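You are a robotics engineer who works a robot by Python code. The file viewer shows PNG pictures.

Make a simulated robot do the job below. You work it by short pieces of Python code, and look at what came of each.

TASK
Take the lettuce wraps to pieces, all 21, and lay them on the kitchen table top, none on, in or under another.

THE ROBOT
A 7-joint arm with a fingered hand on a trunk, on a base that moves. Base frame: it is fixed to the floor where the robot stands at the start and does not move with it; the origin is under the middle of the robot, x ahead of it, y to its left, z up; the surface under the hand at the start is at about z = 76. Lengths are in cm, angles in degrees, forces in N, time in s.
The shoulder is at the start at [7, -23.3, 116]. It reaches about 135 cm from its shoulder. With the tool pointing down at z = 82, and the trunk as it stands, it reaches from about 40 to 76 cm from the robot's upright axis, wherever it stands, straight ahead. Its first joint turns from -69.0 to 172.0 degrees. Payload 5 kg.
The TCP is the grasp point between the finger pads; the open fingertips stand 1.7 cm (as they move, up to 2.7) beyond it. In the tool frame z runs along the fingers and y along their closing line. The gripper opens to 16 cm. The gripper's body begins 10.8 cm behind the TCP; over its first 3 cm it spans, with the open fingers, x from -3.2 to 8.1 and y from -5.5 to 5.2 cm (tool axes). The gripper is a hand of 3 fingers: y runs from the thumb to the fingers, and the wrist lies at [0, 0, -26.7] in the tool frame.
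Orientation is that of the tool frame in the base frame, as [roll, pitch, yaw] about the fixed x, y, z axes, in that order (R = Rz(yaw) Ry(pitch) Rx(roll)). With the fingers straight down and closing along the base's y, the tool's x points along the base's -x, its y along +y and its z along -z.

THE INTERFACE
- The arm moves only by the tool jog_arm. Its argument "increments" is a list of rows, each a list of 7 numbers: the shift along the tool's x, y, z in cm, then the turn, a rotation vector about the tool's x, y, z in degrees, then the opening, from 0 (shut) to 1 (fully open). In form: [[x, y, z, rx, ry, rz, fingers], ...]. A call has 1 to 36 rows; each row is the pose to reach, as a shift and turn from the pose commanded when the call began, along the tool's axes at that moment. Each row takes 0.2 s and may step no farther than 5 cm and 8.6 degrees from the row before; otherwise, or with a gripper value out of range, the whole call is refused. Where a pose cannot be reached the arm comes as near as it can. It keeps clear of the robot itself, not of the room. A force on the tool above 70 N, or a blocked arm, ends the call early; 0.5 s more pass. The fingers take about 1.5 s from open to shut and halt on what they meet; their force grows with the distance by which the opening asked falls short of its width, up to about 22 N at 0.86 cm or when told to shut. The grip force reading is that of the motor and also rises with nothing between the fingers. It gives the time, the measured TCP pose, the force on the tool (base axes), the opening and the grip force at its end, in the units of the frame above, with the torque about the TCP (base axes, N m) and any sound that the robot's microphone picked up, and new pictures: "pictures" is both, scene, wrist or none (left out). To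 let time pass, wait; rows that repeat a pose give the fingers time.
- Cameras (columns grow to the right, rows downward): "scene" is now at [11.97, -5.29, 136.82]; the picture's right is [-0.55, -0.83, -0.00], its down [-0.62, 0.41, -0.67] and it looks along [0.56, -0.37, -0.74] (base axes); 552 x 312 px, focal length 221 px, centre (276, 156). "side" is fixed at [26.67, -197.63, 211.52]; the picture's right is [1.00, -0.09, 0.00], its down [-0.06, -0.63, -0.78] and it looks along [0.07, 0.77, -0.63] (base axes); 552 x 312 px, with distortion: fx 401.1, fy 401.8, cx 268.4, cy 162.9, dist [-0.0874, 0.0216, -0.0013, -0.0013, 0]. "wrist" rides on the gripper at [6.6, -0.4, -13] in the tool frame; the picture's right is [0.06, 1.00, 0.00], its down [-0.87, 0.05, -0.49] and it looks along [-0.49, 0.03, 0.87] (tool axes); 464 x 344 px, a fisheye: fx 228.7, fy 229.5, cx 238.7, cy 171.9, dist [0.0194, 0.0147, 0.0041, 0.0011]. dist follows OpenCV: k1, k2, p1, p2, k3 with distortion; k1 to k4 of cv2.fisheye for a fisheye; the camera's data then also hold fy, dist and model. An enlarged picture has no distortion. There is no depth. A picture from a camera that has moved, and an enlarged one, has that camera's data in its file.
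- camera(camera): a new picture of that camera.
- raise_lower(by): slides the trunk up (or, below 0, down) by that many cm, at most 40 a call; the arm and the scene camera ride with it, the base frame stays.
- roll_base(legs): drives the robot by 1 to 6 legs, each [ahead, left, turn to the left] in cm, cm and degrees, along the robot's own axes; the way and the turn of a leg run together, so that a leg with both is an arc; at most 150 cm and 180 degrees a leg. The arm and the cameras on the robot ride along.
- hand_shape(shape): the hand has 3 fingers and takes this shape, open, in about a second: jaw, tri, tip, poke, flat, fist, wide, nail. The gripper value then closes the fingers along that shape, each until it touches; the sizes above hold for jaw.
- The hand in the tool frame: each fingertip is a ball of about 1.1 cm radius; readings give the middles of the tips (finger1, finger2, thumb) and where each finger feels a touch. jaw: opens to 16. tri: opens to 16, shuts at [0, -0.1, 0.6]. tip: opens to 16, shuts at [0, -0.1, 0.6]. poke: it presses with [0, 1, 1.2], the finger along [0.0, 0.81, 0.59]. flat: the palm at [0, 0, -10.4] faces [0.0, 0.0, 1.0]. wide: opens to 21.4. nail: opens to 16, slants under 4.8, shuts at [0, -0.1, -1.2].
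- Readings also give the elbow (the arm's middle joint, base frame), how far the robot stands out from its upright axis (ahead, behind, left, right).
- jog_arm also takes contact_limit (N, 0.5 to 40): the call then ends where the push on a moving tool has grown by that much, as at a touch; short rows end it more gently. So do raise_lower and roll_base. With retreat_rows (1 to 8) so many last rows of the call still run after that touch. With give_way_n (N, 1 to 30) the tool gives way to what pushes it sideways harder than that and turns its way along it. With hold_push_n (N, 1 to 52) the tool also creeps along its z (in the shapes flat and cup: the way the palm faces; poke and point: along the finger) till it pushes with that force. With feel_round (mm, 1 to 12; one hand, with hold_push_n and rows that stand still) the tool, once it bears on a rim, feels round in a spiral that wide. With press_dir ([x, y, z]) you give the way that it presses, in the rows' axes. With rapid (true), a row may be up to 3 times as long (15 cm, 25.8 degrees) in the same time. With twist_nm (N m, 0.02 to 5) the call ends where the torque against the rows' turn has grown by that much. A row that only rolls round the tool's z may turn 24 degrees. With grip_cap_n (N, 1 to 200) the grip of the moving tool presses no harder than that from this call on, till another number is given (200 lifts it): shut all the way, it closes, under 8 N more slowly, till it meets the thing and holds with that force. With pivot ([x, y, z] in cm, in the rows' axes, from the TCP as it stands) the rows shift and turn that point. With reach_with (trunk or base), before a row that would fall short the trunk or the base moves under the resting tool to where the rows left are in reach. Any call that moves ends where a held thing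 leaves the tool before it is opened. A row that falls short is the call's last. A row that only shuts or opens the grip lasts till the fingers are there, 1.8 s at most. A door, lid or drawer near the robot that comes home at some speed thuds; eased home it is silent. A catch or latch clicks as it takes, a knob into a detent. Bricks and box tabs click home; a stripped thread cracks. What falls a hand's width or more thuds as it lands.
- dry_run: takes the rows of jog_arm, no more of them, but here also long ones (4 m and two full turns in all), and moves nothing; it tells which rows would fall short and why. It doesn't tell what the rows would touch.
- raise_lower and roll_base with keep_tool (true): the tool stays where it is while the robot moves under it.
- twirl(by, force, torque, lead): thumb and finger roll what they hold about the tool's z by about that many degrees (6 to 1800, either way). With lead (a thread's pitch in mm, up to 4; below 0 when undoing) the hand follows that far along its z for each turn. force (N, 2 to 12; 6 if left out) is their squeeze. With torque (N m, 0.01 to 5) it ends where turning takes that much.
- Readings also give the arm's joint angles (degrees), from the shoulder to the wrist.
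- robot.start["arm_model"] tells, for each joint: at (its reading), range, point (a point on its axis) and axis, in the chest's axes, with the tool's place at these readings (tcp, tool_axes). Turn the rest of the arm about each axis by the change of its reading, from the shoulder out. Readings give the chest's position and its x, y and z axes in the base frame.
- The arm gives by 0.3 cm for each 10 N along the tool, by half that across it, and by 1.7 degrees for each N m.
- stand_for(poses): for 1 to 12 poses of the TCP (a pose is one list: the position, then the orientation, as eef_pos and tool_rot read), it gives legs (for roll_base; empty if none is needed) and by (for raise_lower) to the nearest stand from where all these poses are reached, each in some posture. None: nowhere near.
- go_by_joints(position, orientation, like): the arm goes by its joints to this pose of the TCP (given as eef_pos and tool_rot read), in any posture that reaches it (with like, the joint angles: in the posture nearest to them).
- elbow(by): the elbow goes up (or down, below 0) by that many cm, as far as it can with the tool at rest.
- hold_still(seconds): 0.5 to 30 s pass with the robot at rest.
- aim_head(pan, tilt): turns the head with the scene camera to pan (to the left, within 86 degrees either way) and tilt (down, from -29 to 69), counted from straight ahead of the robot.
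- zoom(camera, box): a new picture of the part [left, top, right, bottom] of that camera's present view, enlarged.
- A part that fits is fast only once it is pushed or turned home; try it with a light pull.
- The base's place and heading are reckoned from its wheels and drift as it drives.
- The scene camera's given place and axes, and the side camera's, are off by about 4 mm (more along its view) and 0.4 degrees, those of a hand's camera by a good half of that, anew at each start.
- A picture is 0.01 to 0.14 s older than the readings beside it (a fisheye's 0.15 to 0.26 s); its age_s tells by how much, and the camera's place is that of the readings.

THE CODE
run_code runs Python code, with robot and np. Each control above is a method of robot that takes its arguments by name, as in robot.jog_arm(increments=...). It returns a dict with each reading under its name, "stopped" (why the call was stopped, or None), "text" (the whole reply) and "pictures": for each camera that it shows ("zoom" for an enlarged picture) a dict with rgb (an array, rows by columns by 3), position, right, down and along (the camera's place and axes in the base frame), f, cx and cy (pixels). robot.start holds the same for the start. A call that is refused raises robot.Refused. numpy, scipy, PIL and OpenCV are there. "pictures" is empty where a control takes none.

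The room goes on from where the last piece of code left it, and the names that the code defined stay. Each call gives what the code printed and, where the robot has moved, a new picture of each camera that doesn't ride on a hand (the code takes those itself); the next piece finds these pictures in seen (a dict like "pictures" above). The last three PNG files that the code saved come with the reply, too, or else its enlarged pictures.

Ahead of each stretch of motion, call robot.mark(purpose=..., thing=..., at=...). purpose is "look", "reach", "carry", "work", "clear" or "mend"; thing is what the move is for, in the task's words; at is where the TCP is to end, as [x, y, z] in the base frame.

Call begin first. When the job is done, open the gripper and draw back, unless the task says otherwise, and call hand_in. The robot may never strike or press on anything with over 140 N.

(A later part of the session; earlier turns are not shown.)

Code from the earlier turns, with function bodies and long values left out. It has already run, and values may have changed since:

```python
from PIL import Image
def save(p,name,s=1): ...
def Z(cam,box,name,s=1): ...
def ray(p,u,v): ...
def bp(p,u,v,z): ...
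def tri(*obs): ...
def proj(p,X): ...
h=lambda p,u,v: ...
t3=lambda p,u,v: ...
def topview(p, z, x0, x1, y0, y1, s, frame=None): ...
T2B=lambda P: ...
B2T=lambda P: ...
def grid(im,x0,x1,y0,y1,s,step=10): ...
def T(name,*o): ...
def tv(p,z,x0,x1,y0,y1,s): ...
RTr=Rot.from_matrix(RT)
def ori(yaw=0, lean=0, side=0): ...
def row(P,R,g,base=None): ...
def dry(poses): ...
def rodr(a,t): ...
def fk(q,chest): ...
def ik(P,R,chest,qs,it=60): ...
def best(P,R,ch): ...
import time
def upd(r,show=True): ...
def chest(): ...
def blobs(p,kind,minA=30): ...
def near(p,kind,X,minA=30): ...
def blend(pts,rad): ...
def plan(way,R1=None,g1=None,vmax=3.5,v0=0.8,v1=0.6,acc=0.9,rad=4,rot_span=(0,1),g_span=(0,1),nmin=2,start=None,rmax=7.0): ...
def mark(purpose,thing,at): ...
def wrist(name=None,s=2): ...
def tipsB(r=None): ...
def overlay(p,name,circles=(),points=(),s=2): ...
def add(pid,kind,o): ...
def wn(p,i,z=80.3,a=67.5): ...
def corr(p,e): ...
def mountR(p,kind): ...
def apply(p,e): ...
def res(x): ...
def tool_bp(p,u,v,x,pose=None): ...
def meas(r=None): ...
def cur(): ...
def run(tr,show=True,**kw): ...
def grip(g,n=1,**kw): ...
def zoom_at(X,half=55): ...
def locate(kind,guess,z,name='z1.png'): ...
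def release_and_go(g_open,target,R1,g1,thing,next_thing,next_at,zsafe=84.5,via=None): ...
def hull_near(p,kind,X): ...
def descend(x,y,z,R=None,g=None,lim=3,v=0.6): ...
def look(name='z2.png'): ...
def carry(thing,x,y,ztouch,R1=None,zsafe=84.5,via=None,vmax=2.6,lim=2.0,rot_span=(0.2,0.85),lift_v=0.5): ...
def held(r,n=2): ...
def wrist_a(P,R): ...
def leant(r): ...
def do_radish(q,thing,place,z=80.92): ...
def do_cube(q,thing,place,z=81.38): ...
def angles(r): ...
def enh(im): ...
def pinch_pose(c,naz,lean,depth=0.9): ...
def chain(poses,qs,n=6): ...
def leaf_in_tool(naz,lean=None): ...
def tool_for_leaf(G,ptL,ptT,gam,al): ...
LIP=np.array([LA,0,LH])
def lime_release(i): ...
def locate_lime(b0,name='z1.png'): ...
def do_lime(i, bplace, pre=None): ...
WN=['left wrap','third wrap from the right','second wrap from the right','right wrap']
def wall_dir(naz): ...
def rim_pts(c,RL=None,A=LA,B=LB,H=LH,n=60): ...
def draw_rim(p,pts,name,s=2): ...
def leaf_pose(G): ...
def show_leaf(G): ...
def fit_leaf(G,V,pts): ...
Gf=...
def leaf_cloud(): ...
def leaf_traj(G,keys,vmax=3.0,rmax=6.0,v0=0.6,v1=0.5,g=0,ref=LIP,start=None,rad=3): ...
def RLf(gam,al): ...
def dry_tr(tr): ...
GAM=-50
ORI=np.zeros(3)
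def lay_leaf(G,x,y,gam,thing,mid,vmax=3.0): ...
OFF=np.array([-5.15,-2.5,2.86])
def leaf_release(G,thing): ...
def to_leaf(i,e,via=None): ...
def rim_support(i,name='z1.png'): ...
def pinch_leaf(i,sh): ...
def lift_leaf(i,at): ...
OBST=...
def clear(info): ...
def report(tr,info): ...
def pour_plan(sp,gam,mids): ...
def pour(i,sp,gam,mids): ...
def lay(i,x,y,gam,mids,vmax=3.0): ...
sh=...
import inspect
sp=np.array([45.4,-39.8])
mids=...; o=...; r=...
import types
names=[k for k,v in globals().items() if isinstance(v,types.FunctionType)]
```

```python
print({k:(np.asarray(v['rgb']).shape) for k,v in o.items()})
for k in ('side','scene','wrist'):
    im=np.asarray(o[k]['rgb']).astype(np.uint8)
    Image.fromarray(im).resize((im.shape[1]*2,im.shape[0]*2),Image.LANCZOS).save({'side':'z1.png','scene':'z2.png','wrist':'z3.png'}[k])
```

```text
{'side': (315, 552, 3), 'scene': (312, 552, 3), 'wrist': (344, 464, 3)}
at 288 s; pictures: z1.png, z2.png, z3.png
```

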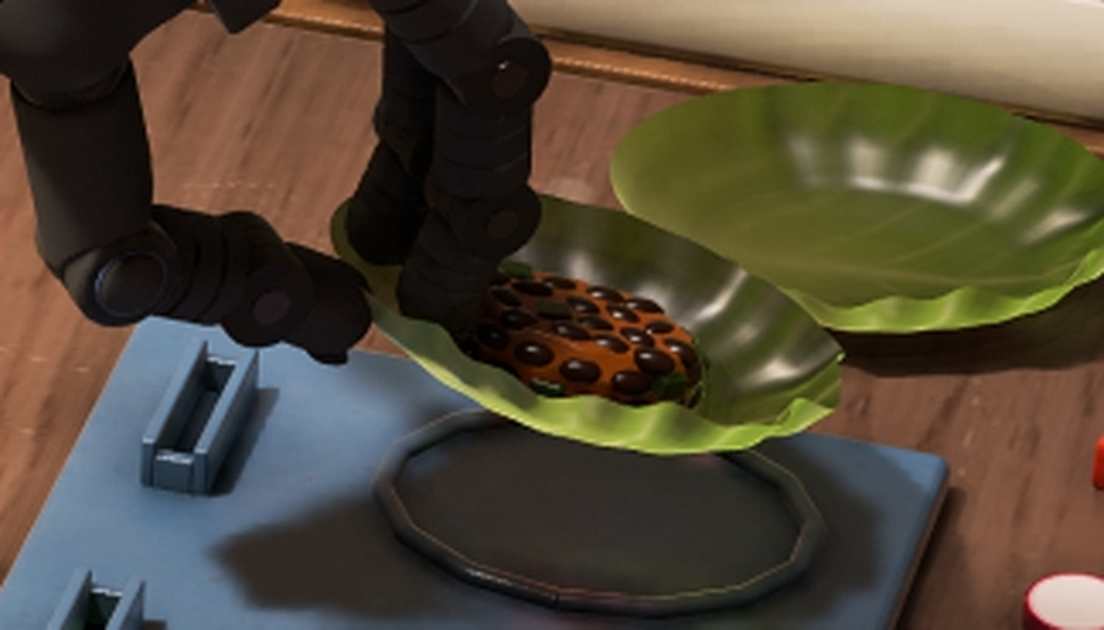

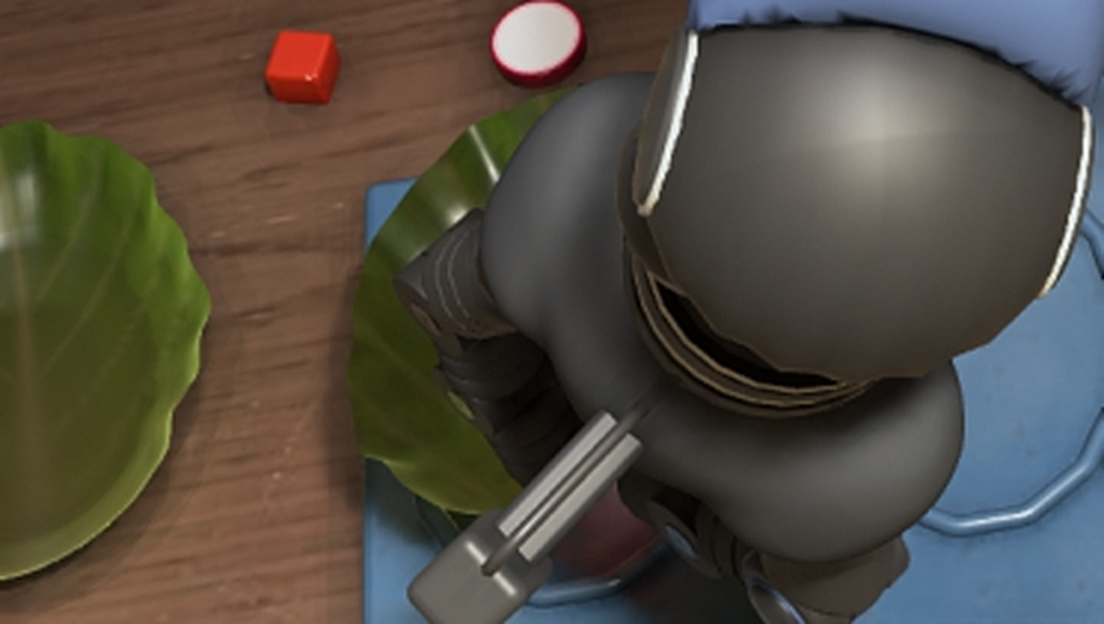

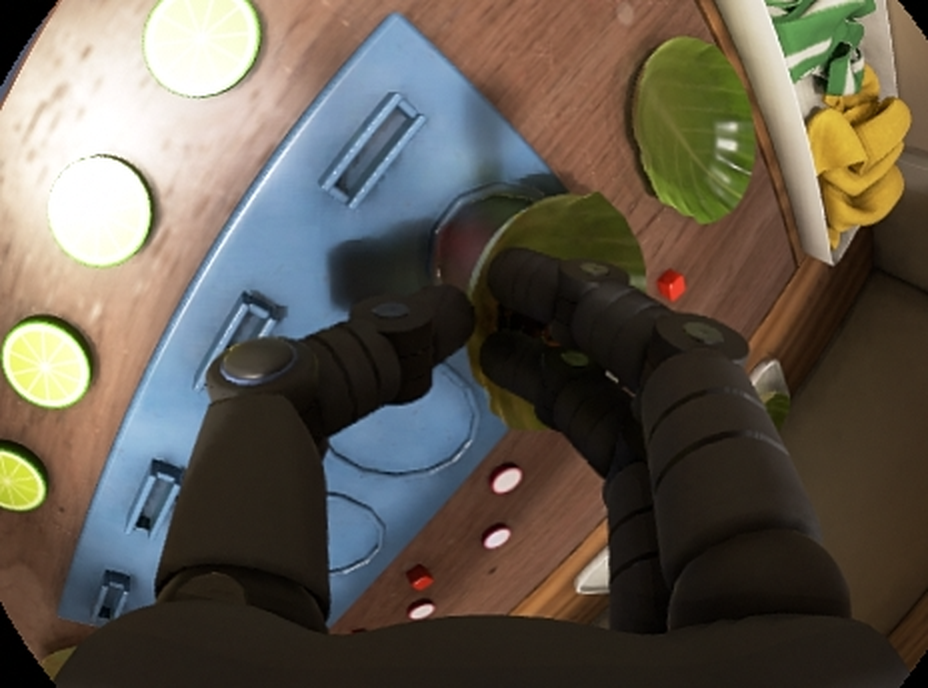

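```python
pts={'side':[(333,215),(345,255),(375,302),(440,335),(560,398),(650,408),(770,425),(835,408),(843,355),(790,298),(700,245),(620,212),(545,195)],
     'scene':[(582,88),(530,100),(472,127),(415,180),(365,255),(349,340),(352,410),(365,455),(410,485),(470,514)],
     'wrist':[(472,300),(485,250),(515,218),(555,198),(598,193),(630,228),(646,275),(545,430),(505,425),(487,385),(472,345)]}
G0=fit_leaf(Gf,o,pts)
print(G0[0],G0[1].as_euler('xyz',degrees=True))
c,RL=leaf_pose(G0);print(c,RL.as_euler('xyz',degrees=True));c1,RL1=leaf_pose(Gf);print(c1,RL1.as_euler('xyz',degrees=True))
for k,nm in (('side','z1.png'),('scene','z2.png'),('wrist','z3.png')): draw_rim(o[k],rim_pts(c,RL,6.55,4.85),nm)
```

```text
[-1.37  3.25 -1.03 -0.07  0.06 -0.16  0.17  0.05  0.03 -0.02  0.31  0.01 -0.03 -0.04 -0.05] 0.71369008806086
[-5.24 -2.81  3.18] [141.44   0.14 135.38]
[65.56 13.45 80.79] [-8.7   8.82 -6.15]
[65.8  13.56 81.27] [-7.01  5.71 -4.91]
at 288 s; pictures: z1.png, z2.png, z3.png
```

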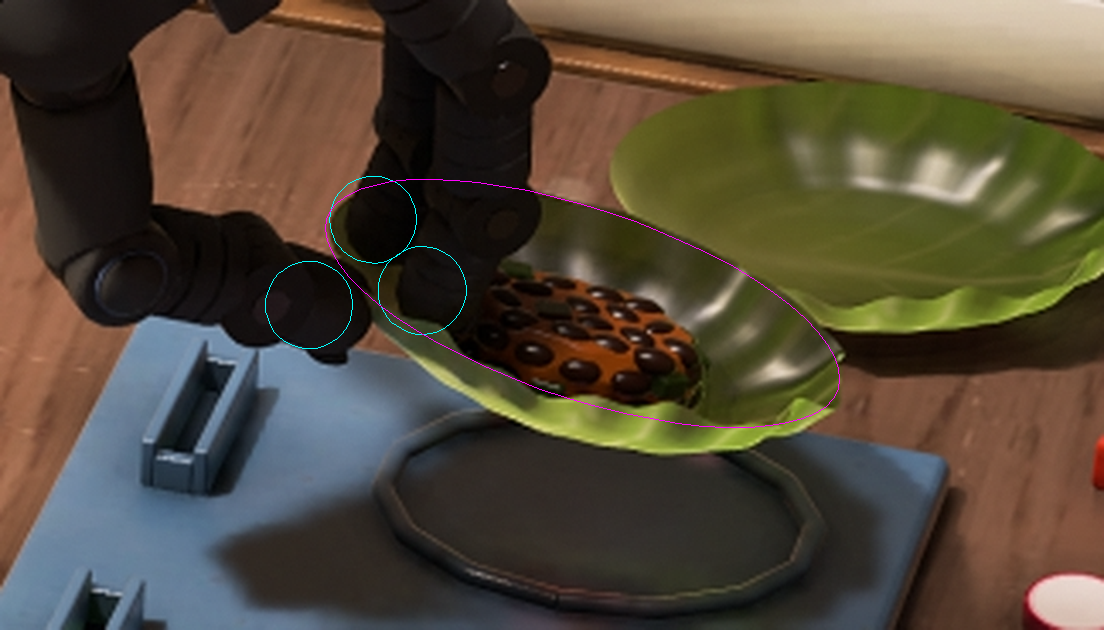

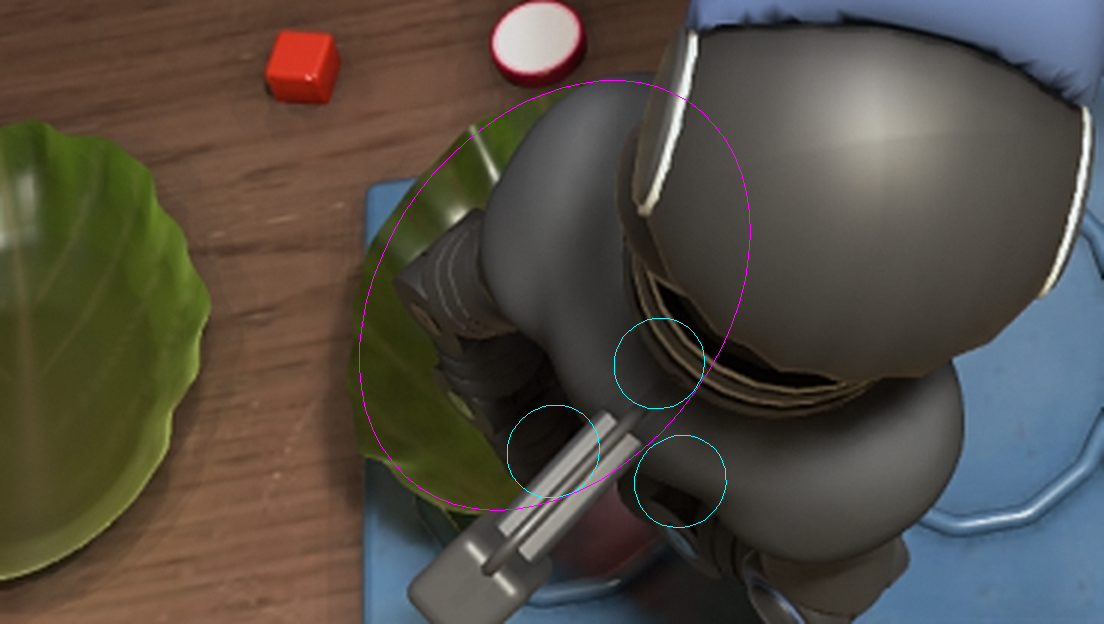

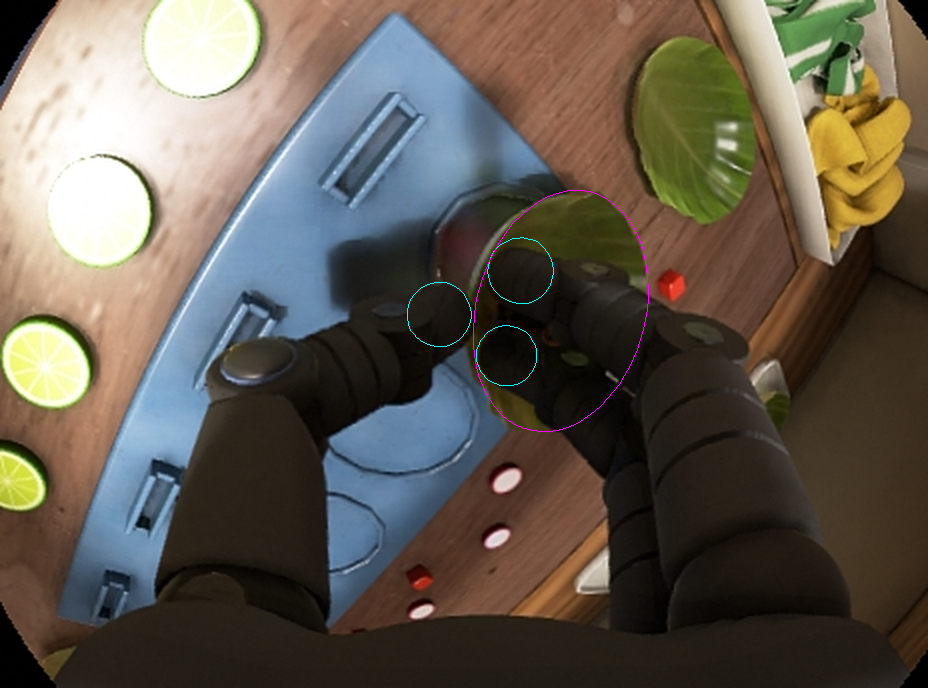

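```python
Gf_old=Gf;Gf=G0
tr,tr2=pour_plan(sp,GAM,mids)
ok=dry_tr(tr+tr2)
print(ok)
if 'every row' in str(ok):
    r,zz=pour(0,sp,GAM,mids)
```

```text
35 rows every row is in reach lowest 76.3 {'leaf4': 13.0, 'fill4': 23.3, 'fill3': 15.0, 'leaf3': 4.2, 'fill2': 8.9, 'cube1': 9.3, 'tray': 19.7, 'leaf2': 7.0, 'platter': 1.7}
every row is in reach
35 rows every row is in reach lowest 76.3 {'leaf4': 13.0, 'fill4': 23.3, 'fill3': 15.0, 'leaf3': 4.2, 'fill2': 8.9, 'cube1': 9.3, 'tray': 19.7, 'leaf2': 7.0, 'platter': 1.7}
t 295.2 T [ 41.81 -39.93  87.97] rot [-144.4, -44.3, 27.8] F [-0.2, 0.1, -0.5] w 0.24 gf 8.3 stop None
   q [0.9, 99.6, -82.7, 110.3, 12.2, 40.3, 145.7] tips [[1.48, 1.09, 0.65], [-1.47, 0.99, 0.56], [-0.03, -1.28, 0.49]] {'touch': [[1.69, 0.24, 0.62], [-1.81, 0.25, 0.6], [-0.13, -0.44, 0.53]], "joints allow a turn about the tool's z of": [20.0, -320.0]}
at 295 s; pictures: scene, side, z1.png
```

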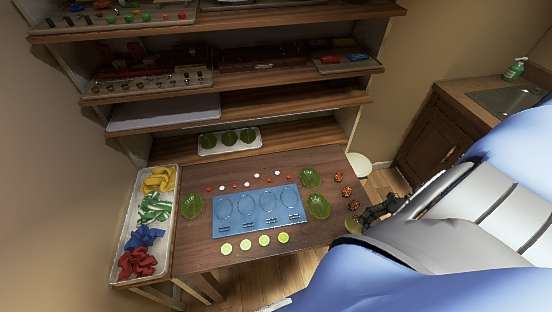

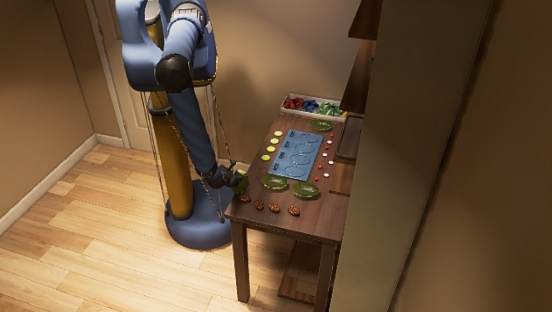

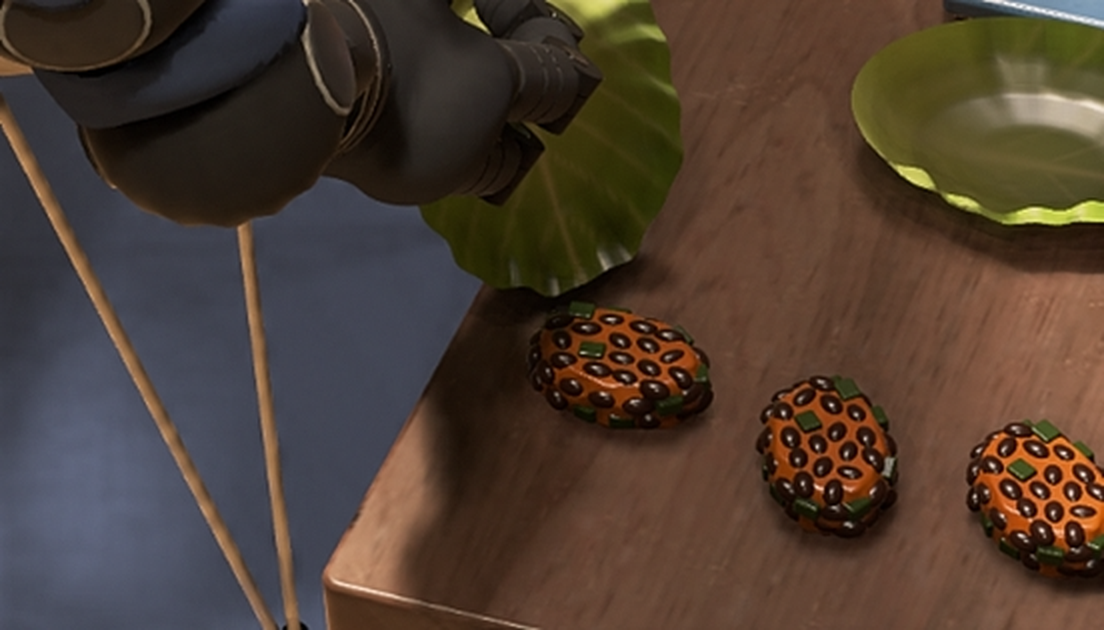

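```python
a=Z('scene',[205,172,312,245],'z1.png',2)
b=Z('side',[255,112,345,190],'z2.png',2)
c_=Z('scene',[160,150,380,275],'z3.png',2)
```

```text
at 295 s; pictures: z1.png, z2.png, z3.png
```

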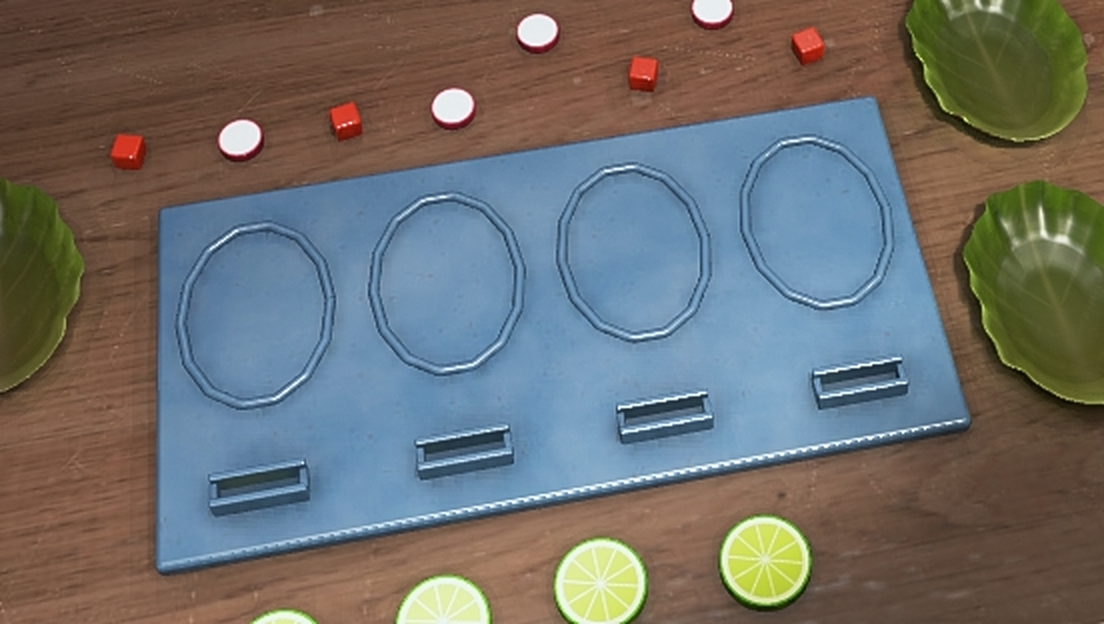

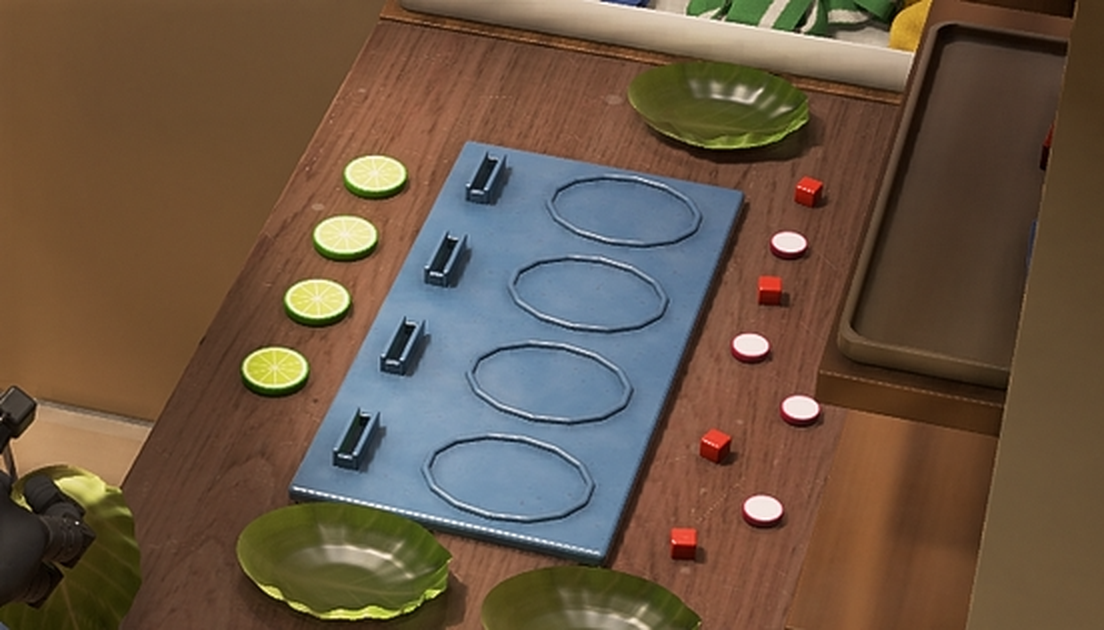

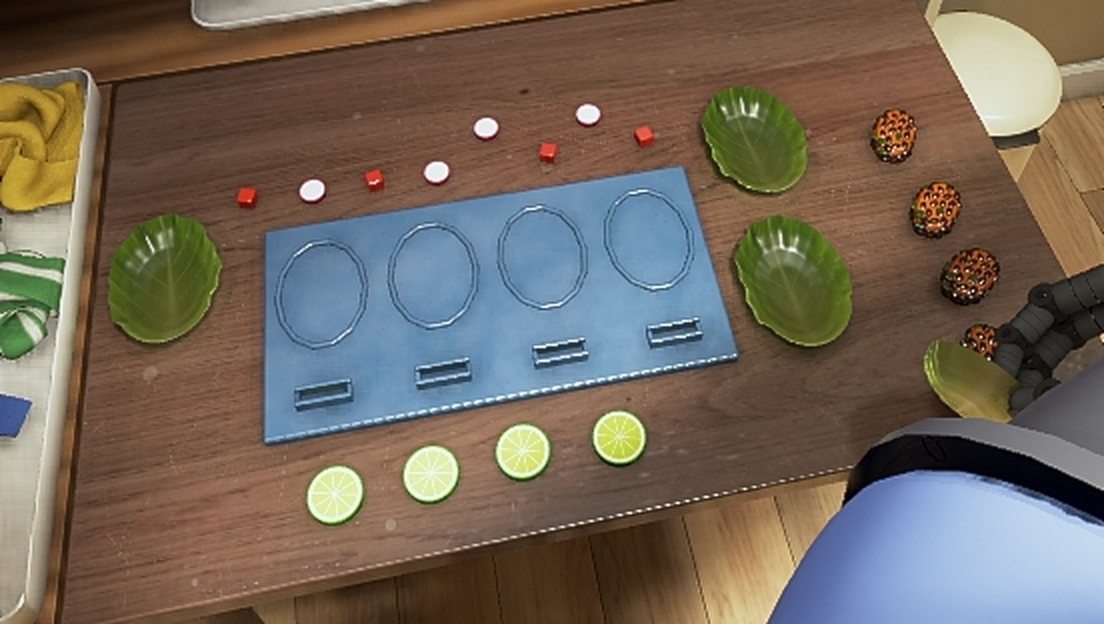

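```python
OBST['fill1']=(48.7,-43,3.2,2.6,79.0)
midsL=[([45,-33,85.5],RLf(-38,55)),([52,-5,84],RLf(-14,14)),([53.7,22.5,82],RLf(-1,1)),([54,28.2,80],RLf(0,0))]
tr,info=leaf_traj(Gf,midsL+[([54,28.3,76.2],RLf(0,0))],ref=ORI,vmax=4.0,rmax=7.0);report(tr,info)
print([round(float(W[:,2].min()),1) for W in info])
if len(tr)<=36 and 'every row' in str(dry_tr(tr)):
    r=lay(0,54,28.3,0,midsL,vmax=4.0)
    o=show_leaf(Gf)
```

```text
27 rows every row is in reach lowest 76.2 {'leaf4': 11.3, 'fill4': 21.4, 'fill3': 13.8, 'leaf3': 3.6, 'fill2': 8.0, 'cube1': 17.7, 'tray': 5.1, 'leaf2': 2.1, 'fill1': 0.9, 'platter': 3.5}
[76.8, 77.5, 78.5, 79.6, 80.9, 81.8, 82.2, 82.5, 82.7, 82.8, 82.9, 83.0, 83.0, 83.0, 83.0, 82.9, 82.9, 82.8, 82.6, 82.3, 82.0, 81.5, 80.7, 79.1, 77.7, 76.7, 76.2]
27 rows every row is in reach lowest 76.2 {'leaf4': 11.3, 'fill4': 21.4, 'fill3': 13.8, 'leaf3': 3.6, 'fill2': 8.0, 'cube1': 17.7, 'tray': 5.1, 'leaf2': 2.1, 'fill1': 0.9, 'platter': 3.5}
t 300.9 T [48.88 25.46 79.41] rot [141.5, 0.1, 112.1] F [-0.6, 0.7, 0.1] w 0.26 gf 8.4 stop None
   q [21.8, 33.8, -79.7, 118.1, 18.1, -68.2, 45.0] tips [[1.48, 1.09, 0.65], [-1.47, 0.99, 0.56], [0.0, -1.34, 0.47]] {'touch': [[1.66, 0.28, 0.62], [-1.8, 0.2, 0.5], [-0.14, -0.42, 0.52]], "joints allow a turn about the tool's z of": [140.0, -330.0]}
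t 302.8 T [48.94 25.48 78.4 ] rot [141.5, 0.1, 112.1] F [-0.6, 0.0, 2.3] w 0.35 gf 9.5 stop stopped in row 6: the force on the tool changed by as much as was asked; the commanded pose now lies on the row's line, as far along as the tool got
   q [21.5, 33.7, -80.0, 117.0, 18.5, -67.1, 44.7] tips [[1.48, 1.09, 0.65], [-1.47, 0.99, 0.56], [0.0, -1.34, 0.47]] {'touch': [[1.72, 0.28, 0.66], [-1.77, 0.21, 0.66], [-0.24, -0.57, 0.52]], "joints allow a turn about the tool's z of": [140.0, -320.0], 'stopped in row 6': "the force on the tool changed by as much as was asked; the commanded pose now lies on the row's line, as far along as the tool got"}
leaf floor [54.17 28.28 75.22]
at 303 s; pictures: scene, side, z1.png, z2.png, z3.png
```

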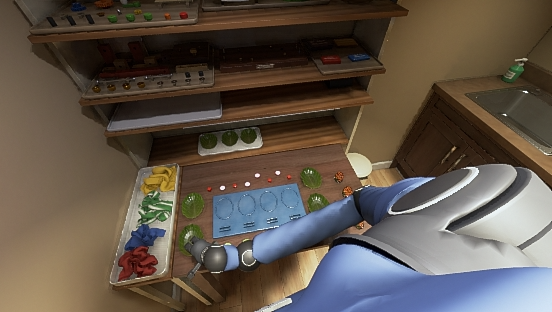

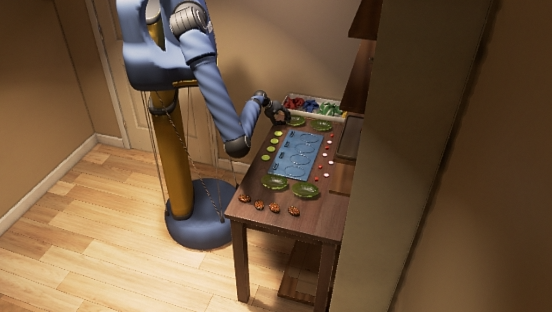

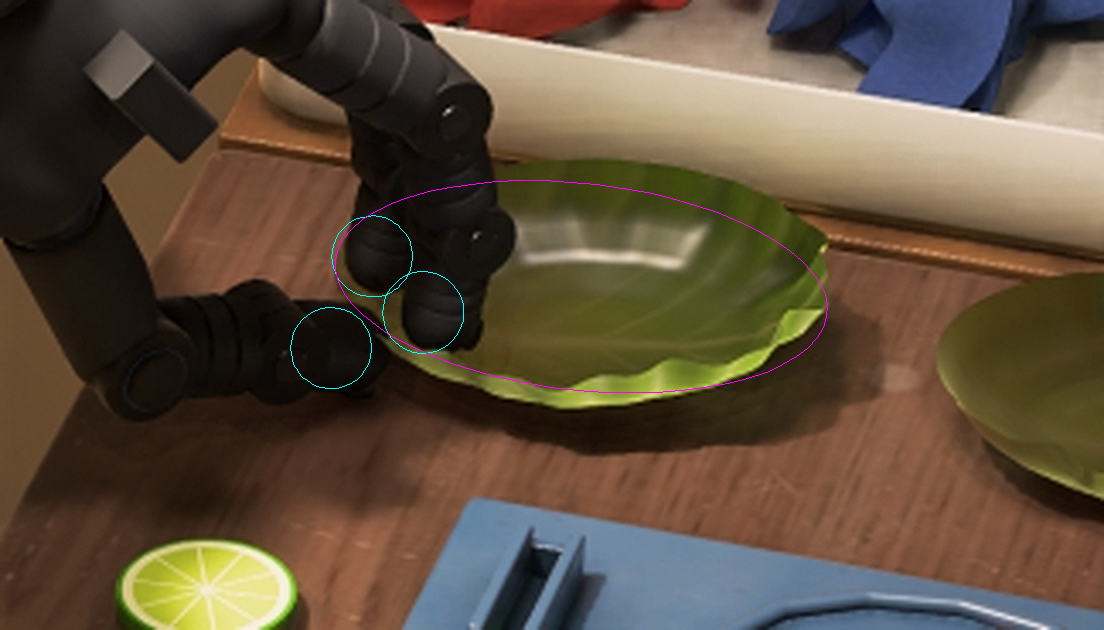

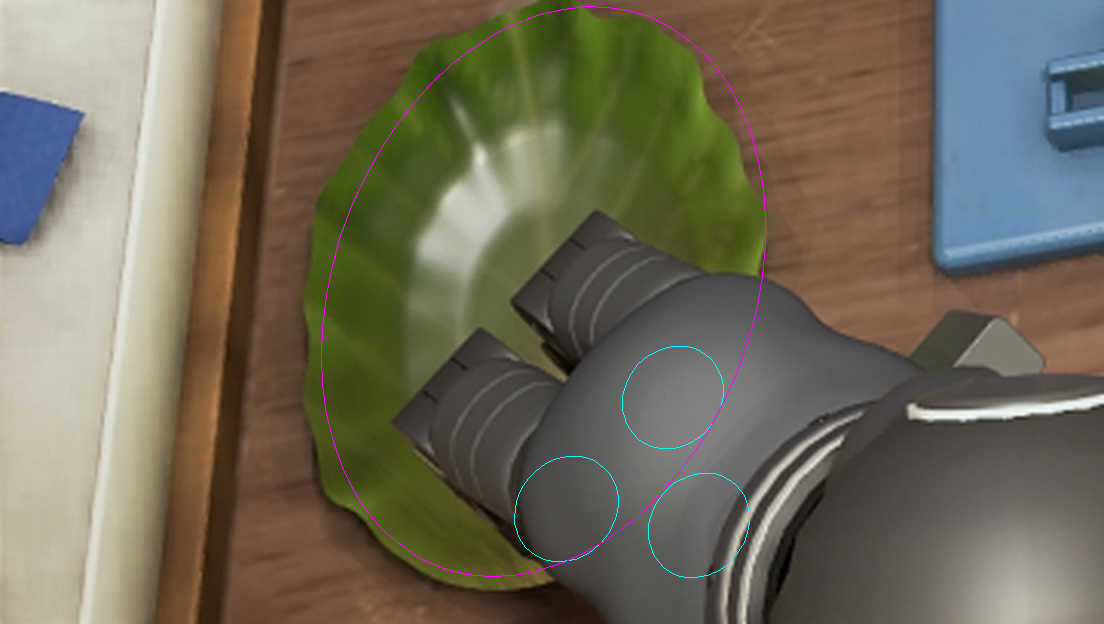

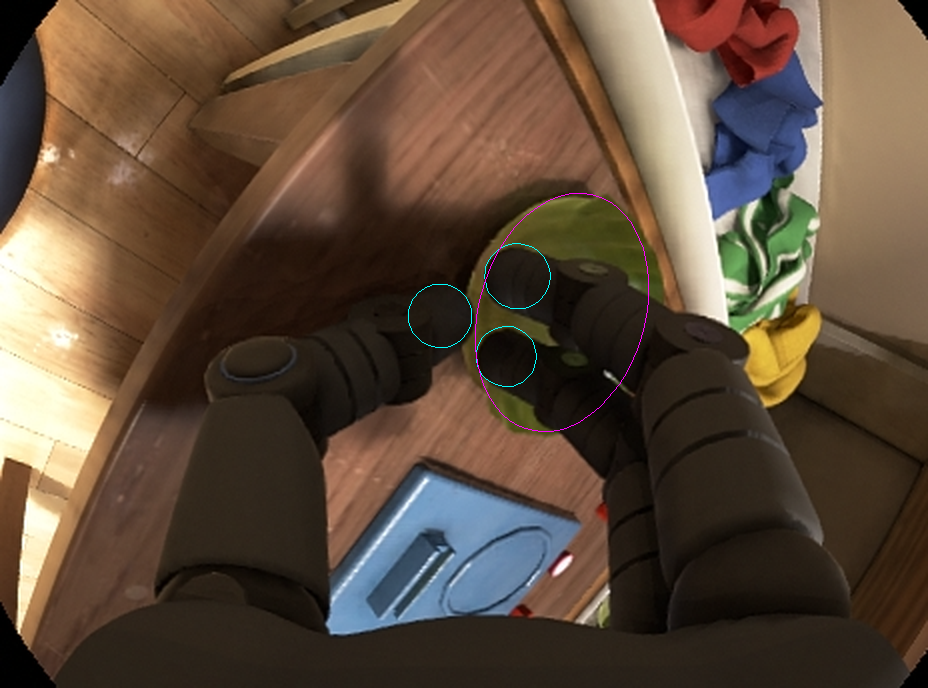

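```python
P0,R0=cur();p=B2T(P0);d=(RTr.inv()*R0).apply([0,0,-1]);e_=p+[0,0,0.3]+d*3.3
end=[44,14,97]
test=plan([e_,e_+d*3+[0,0,2],end],R0,1.0,g_span=(0.35,1),vmax=2.5,v0=0.6)
print(d,e_,len(test),dry_tr(test))
if 'every row' in str(dry_tr(test)):
    e=leaf_release(Gf,'lettuce leaf of the '+WN[0])
    mark('clear','lettuce leaf of the '+WN[0],end)
    r=run(plan([e,e+d*3+[0,0,2],end],R0,1.0,g_span=(0.35,1),vmax=2.5,v0=0.6))
    time.sleep(0.8)
    Z('scene',[160,150,380,275],'z1.png',2)
    Z('side',[215,105,375,235],'z2.png',2)
    wrist('z3.png')
```

```text
[-0.44 -0.44  0.78] [47.5  24.02 81.28] 12 every row is in reach
t 307.1 T [44.11 14.08 96.9 ] rot [141.6, 0.0, 112.0] F [-0.4, 0.6, -0.1] w 14.98 gf 0.0 stop None
   q [64.5, 40.9, -125.6, 144.0, 28.3, -83.1, 70.2] tips [[1.55, 8.98, 0.62], [-1.5, 8.5, 0.73], [0.06, -9.01, 0.5]] {"joints allow a turn about the tool's z of": [100.0, -250.0]}
at 307 s; pictures: scene, side, z1.png, z2.png, z3.png
```

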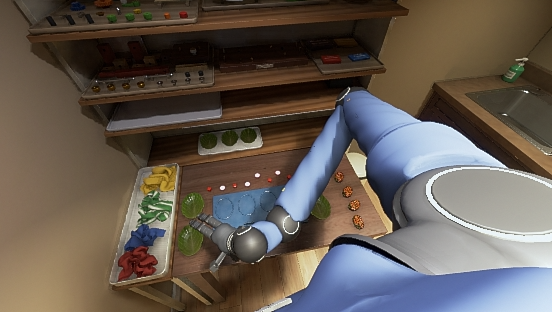

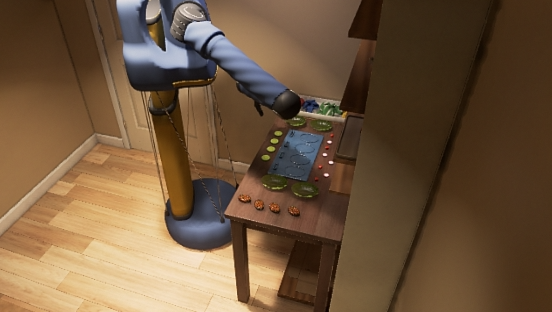

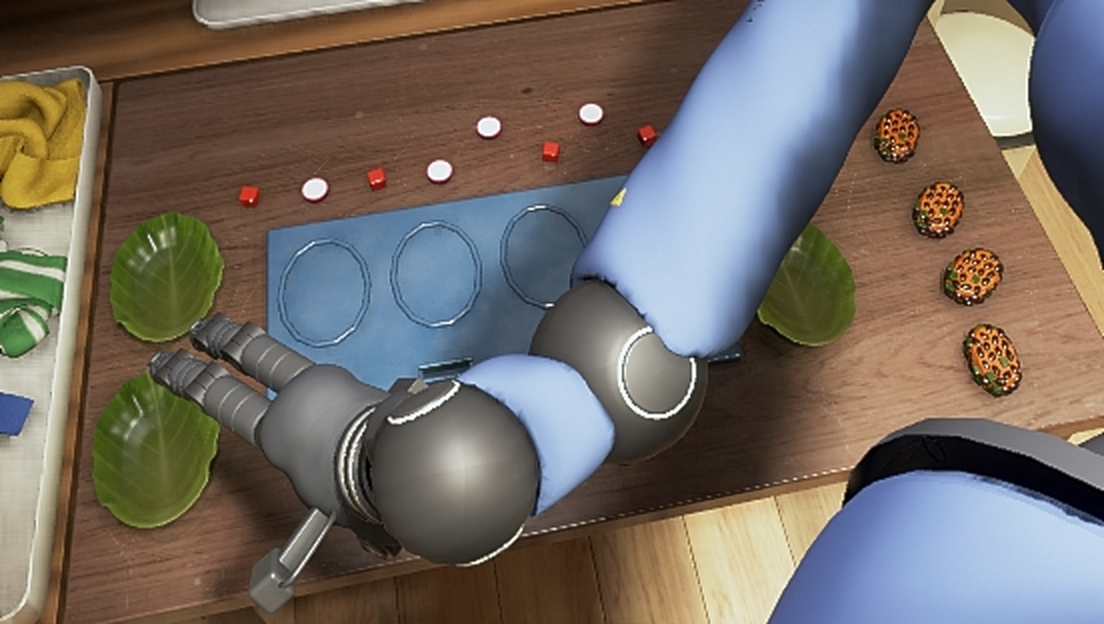

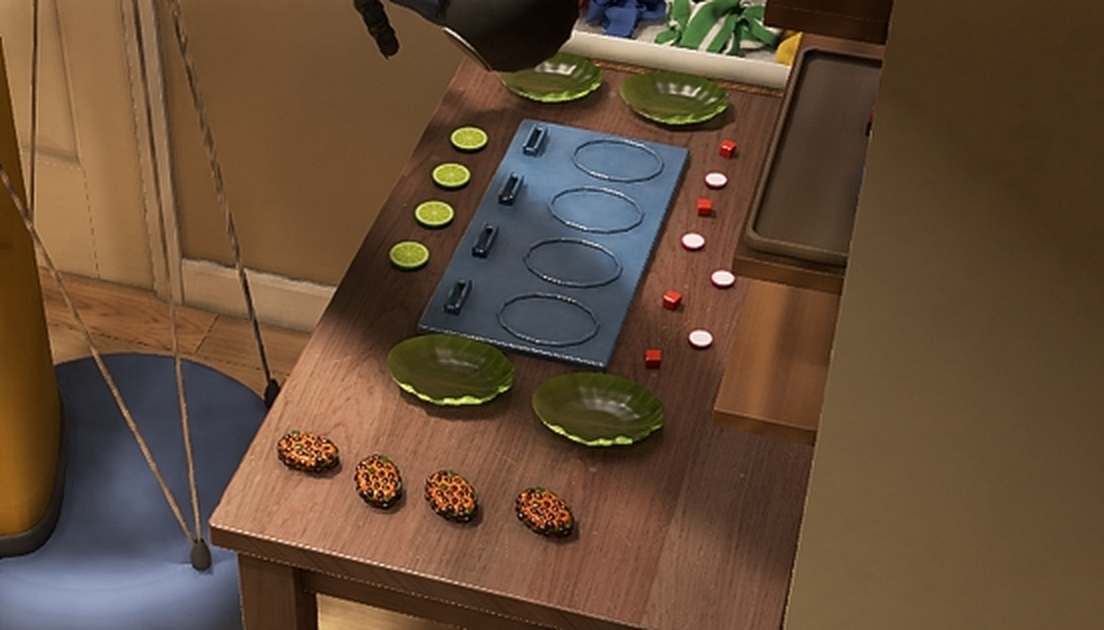

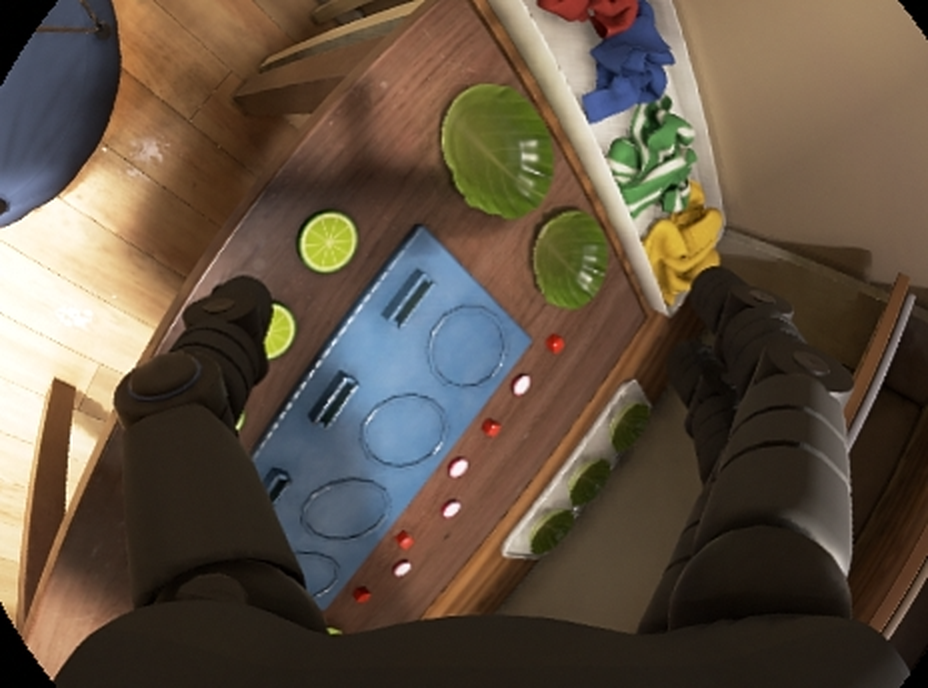

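```python
full=robot.camera(camera='side')['pictures']['side']
def tile(P,hw):
    u=proj(full,T2B(P))[0]
    z=robot.zoom(camera='side',box=[int(u[0]-hw),int(u[1]-hw*0.62),int(u[0]+hw),int(u[1]+hw*0.62)])['pictures']['zoom']
    return Image.fromarray(np.asarray(z['rgb']).astype(np.uint8)).resize((552,340),Image.LANCZOS)
L=[(74.8,-29.7,77.5),(59,-28.6,77.5),(70,28.3,77.5),(54,28.6,77.5)]
M=Image.new('RGB',(1104,680))
for k,P in enumerate(L): M.paste(tile(P,20),((k%2)*552,(k//2)*340))
M.save('z1.png')
M=Image.new('RGB',(1104,680))
for k,(P,hw) in enumerate([((52.5,-44,77),20),((69,-44.5,77),20),((80,-8,76.5),24),((48,2,76.5),32)]): M.paste(tile(P,hw),((k%2)*552,(k//2)*340))
M.save('z2.png')
s0=np.asarray(robot.start['pictures']['side']['rgb']).astype(np.uint8);s1=np.asarray(full['rgb']).astype(np.uint8)
M=Image.new('RGB',(1104,780))
M.paste(Image.fromarray(s0).crop((210,40,394,300)).resize((552,780),Image.LANCZOS),(0,0));M.paste(Image.fromarray(s1).crop((210,40,394,300)).resize((552,780),Image.LANCZOS),(552,0));M.save('z3.png')
```

```text
at 307 s; pictures: z1.png, z2.png, z3.png
```

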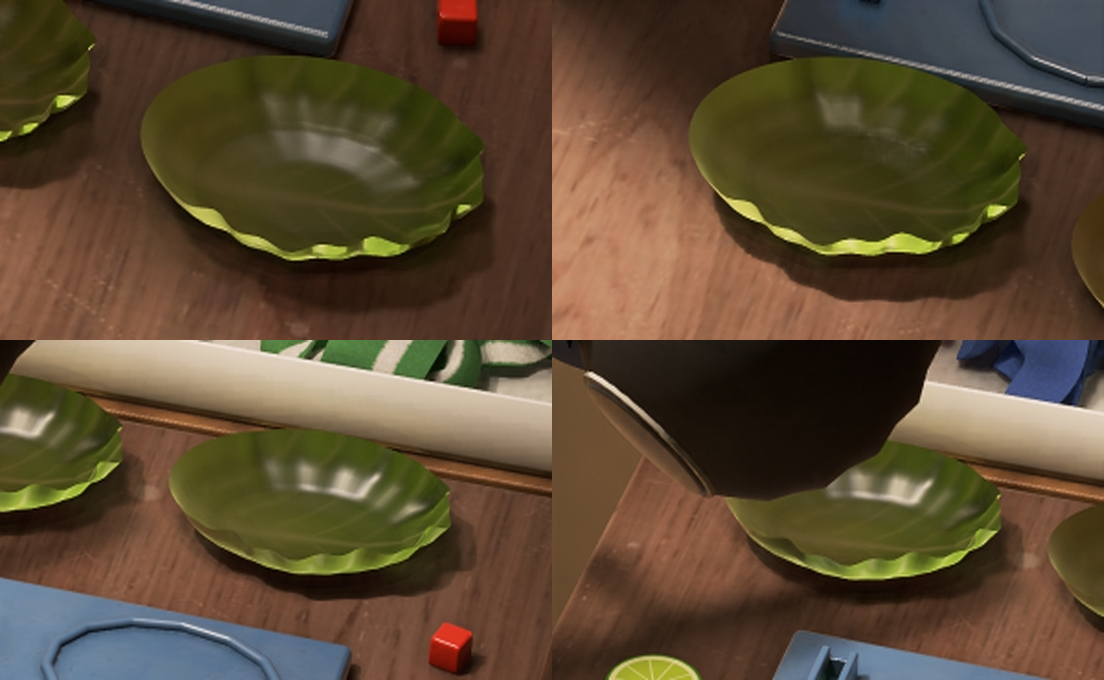

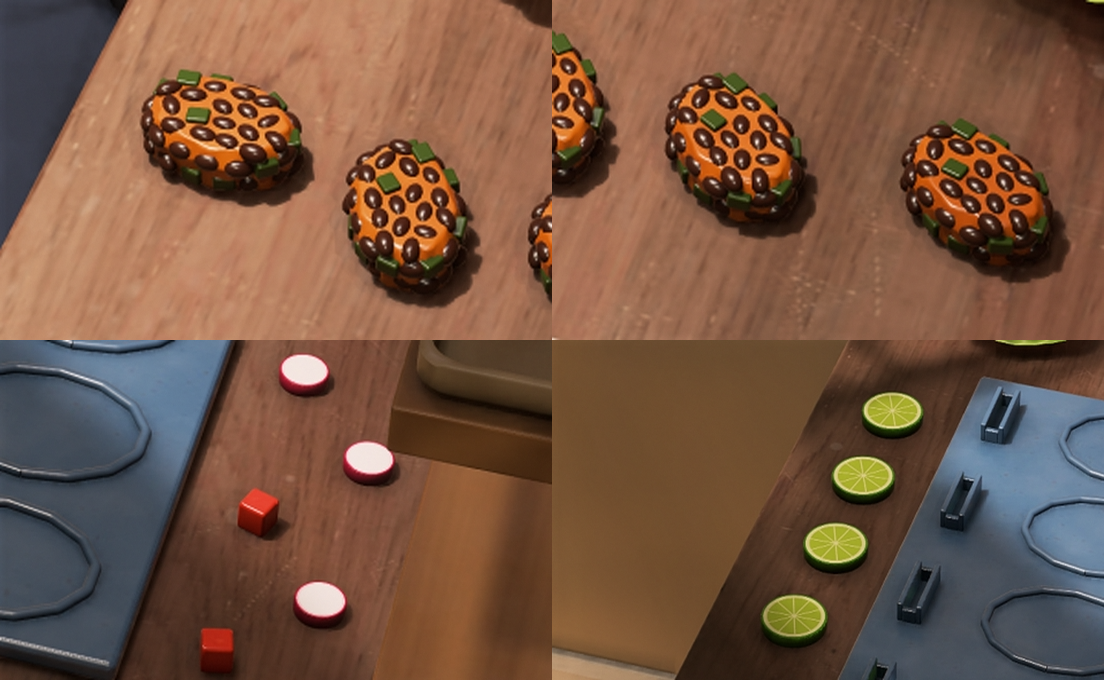

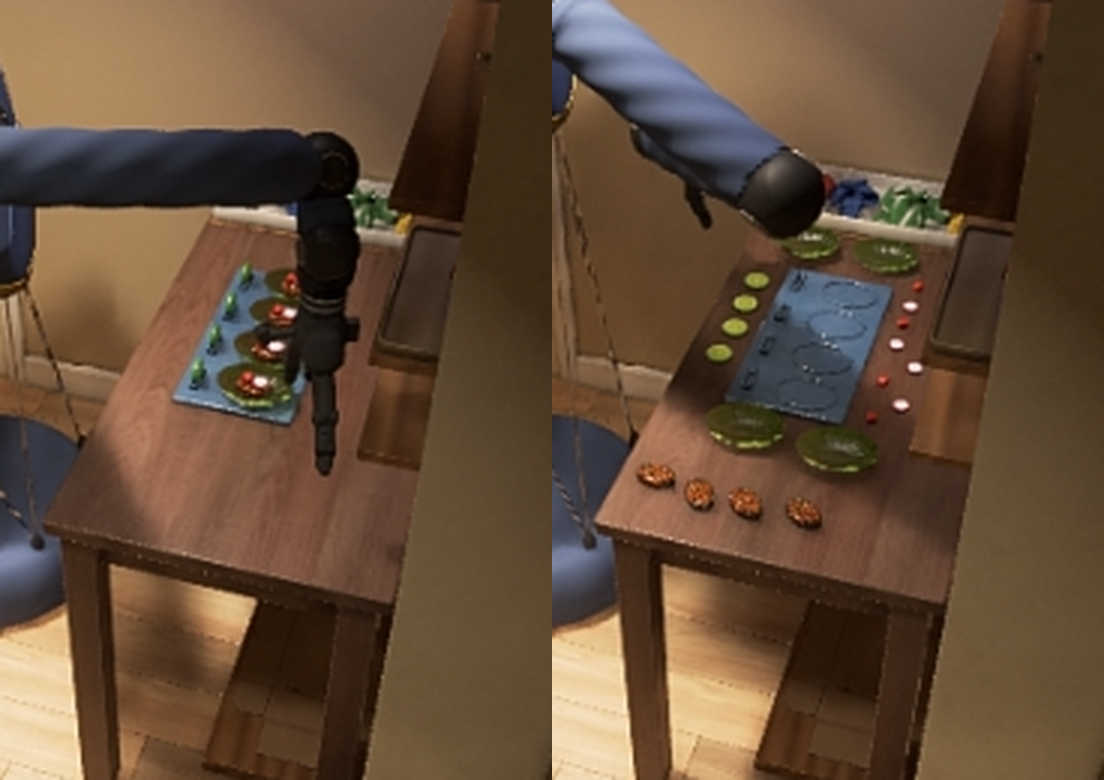

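Request:
hand_in()

```text
Handed in.
```

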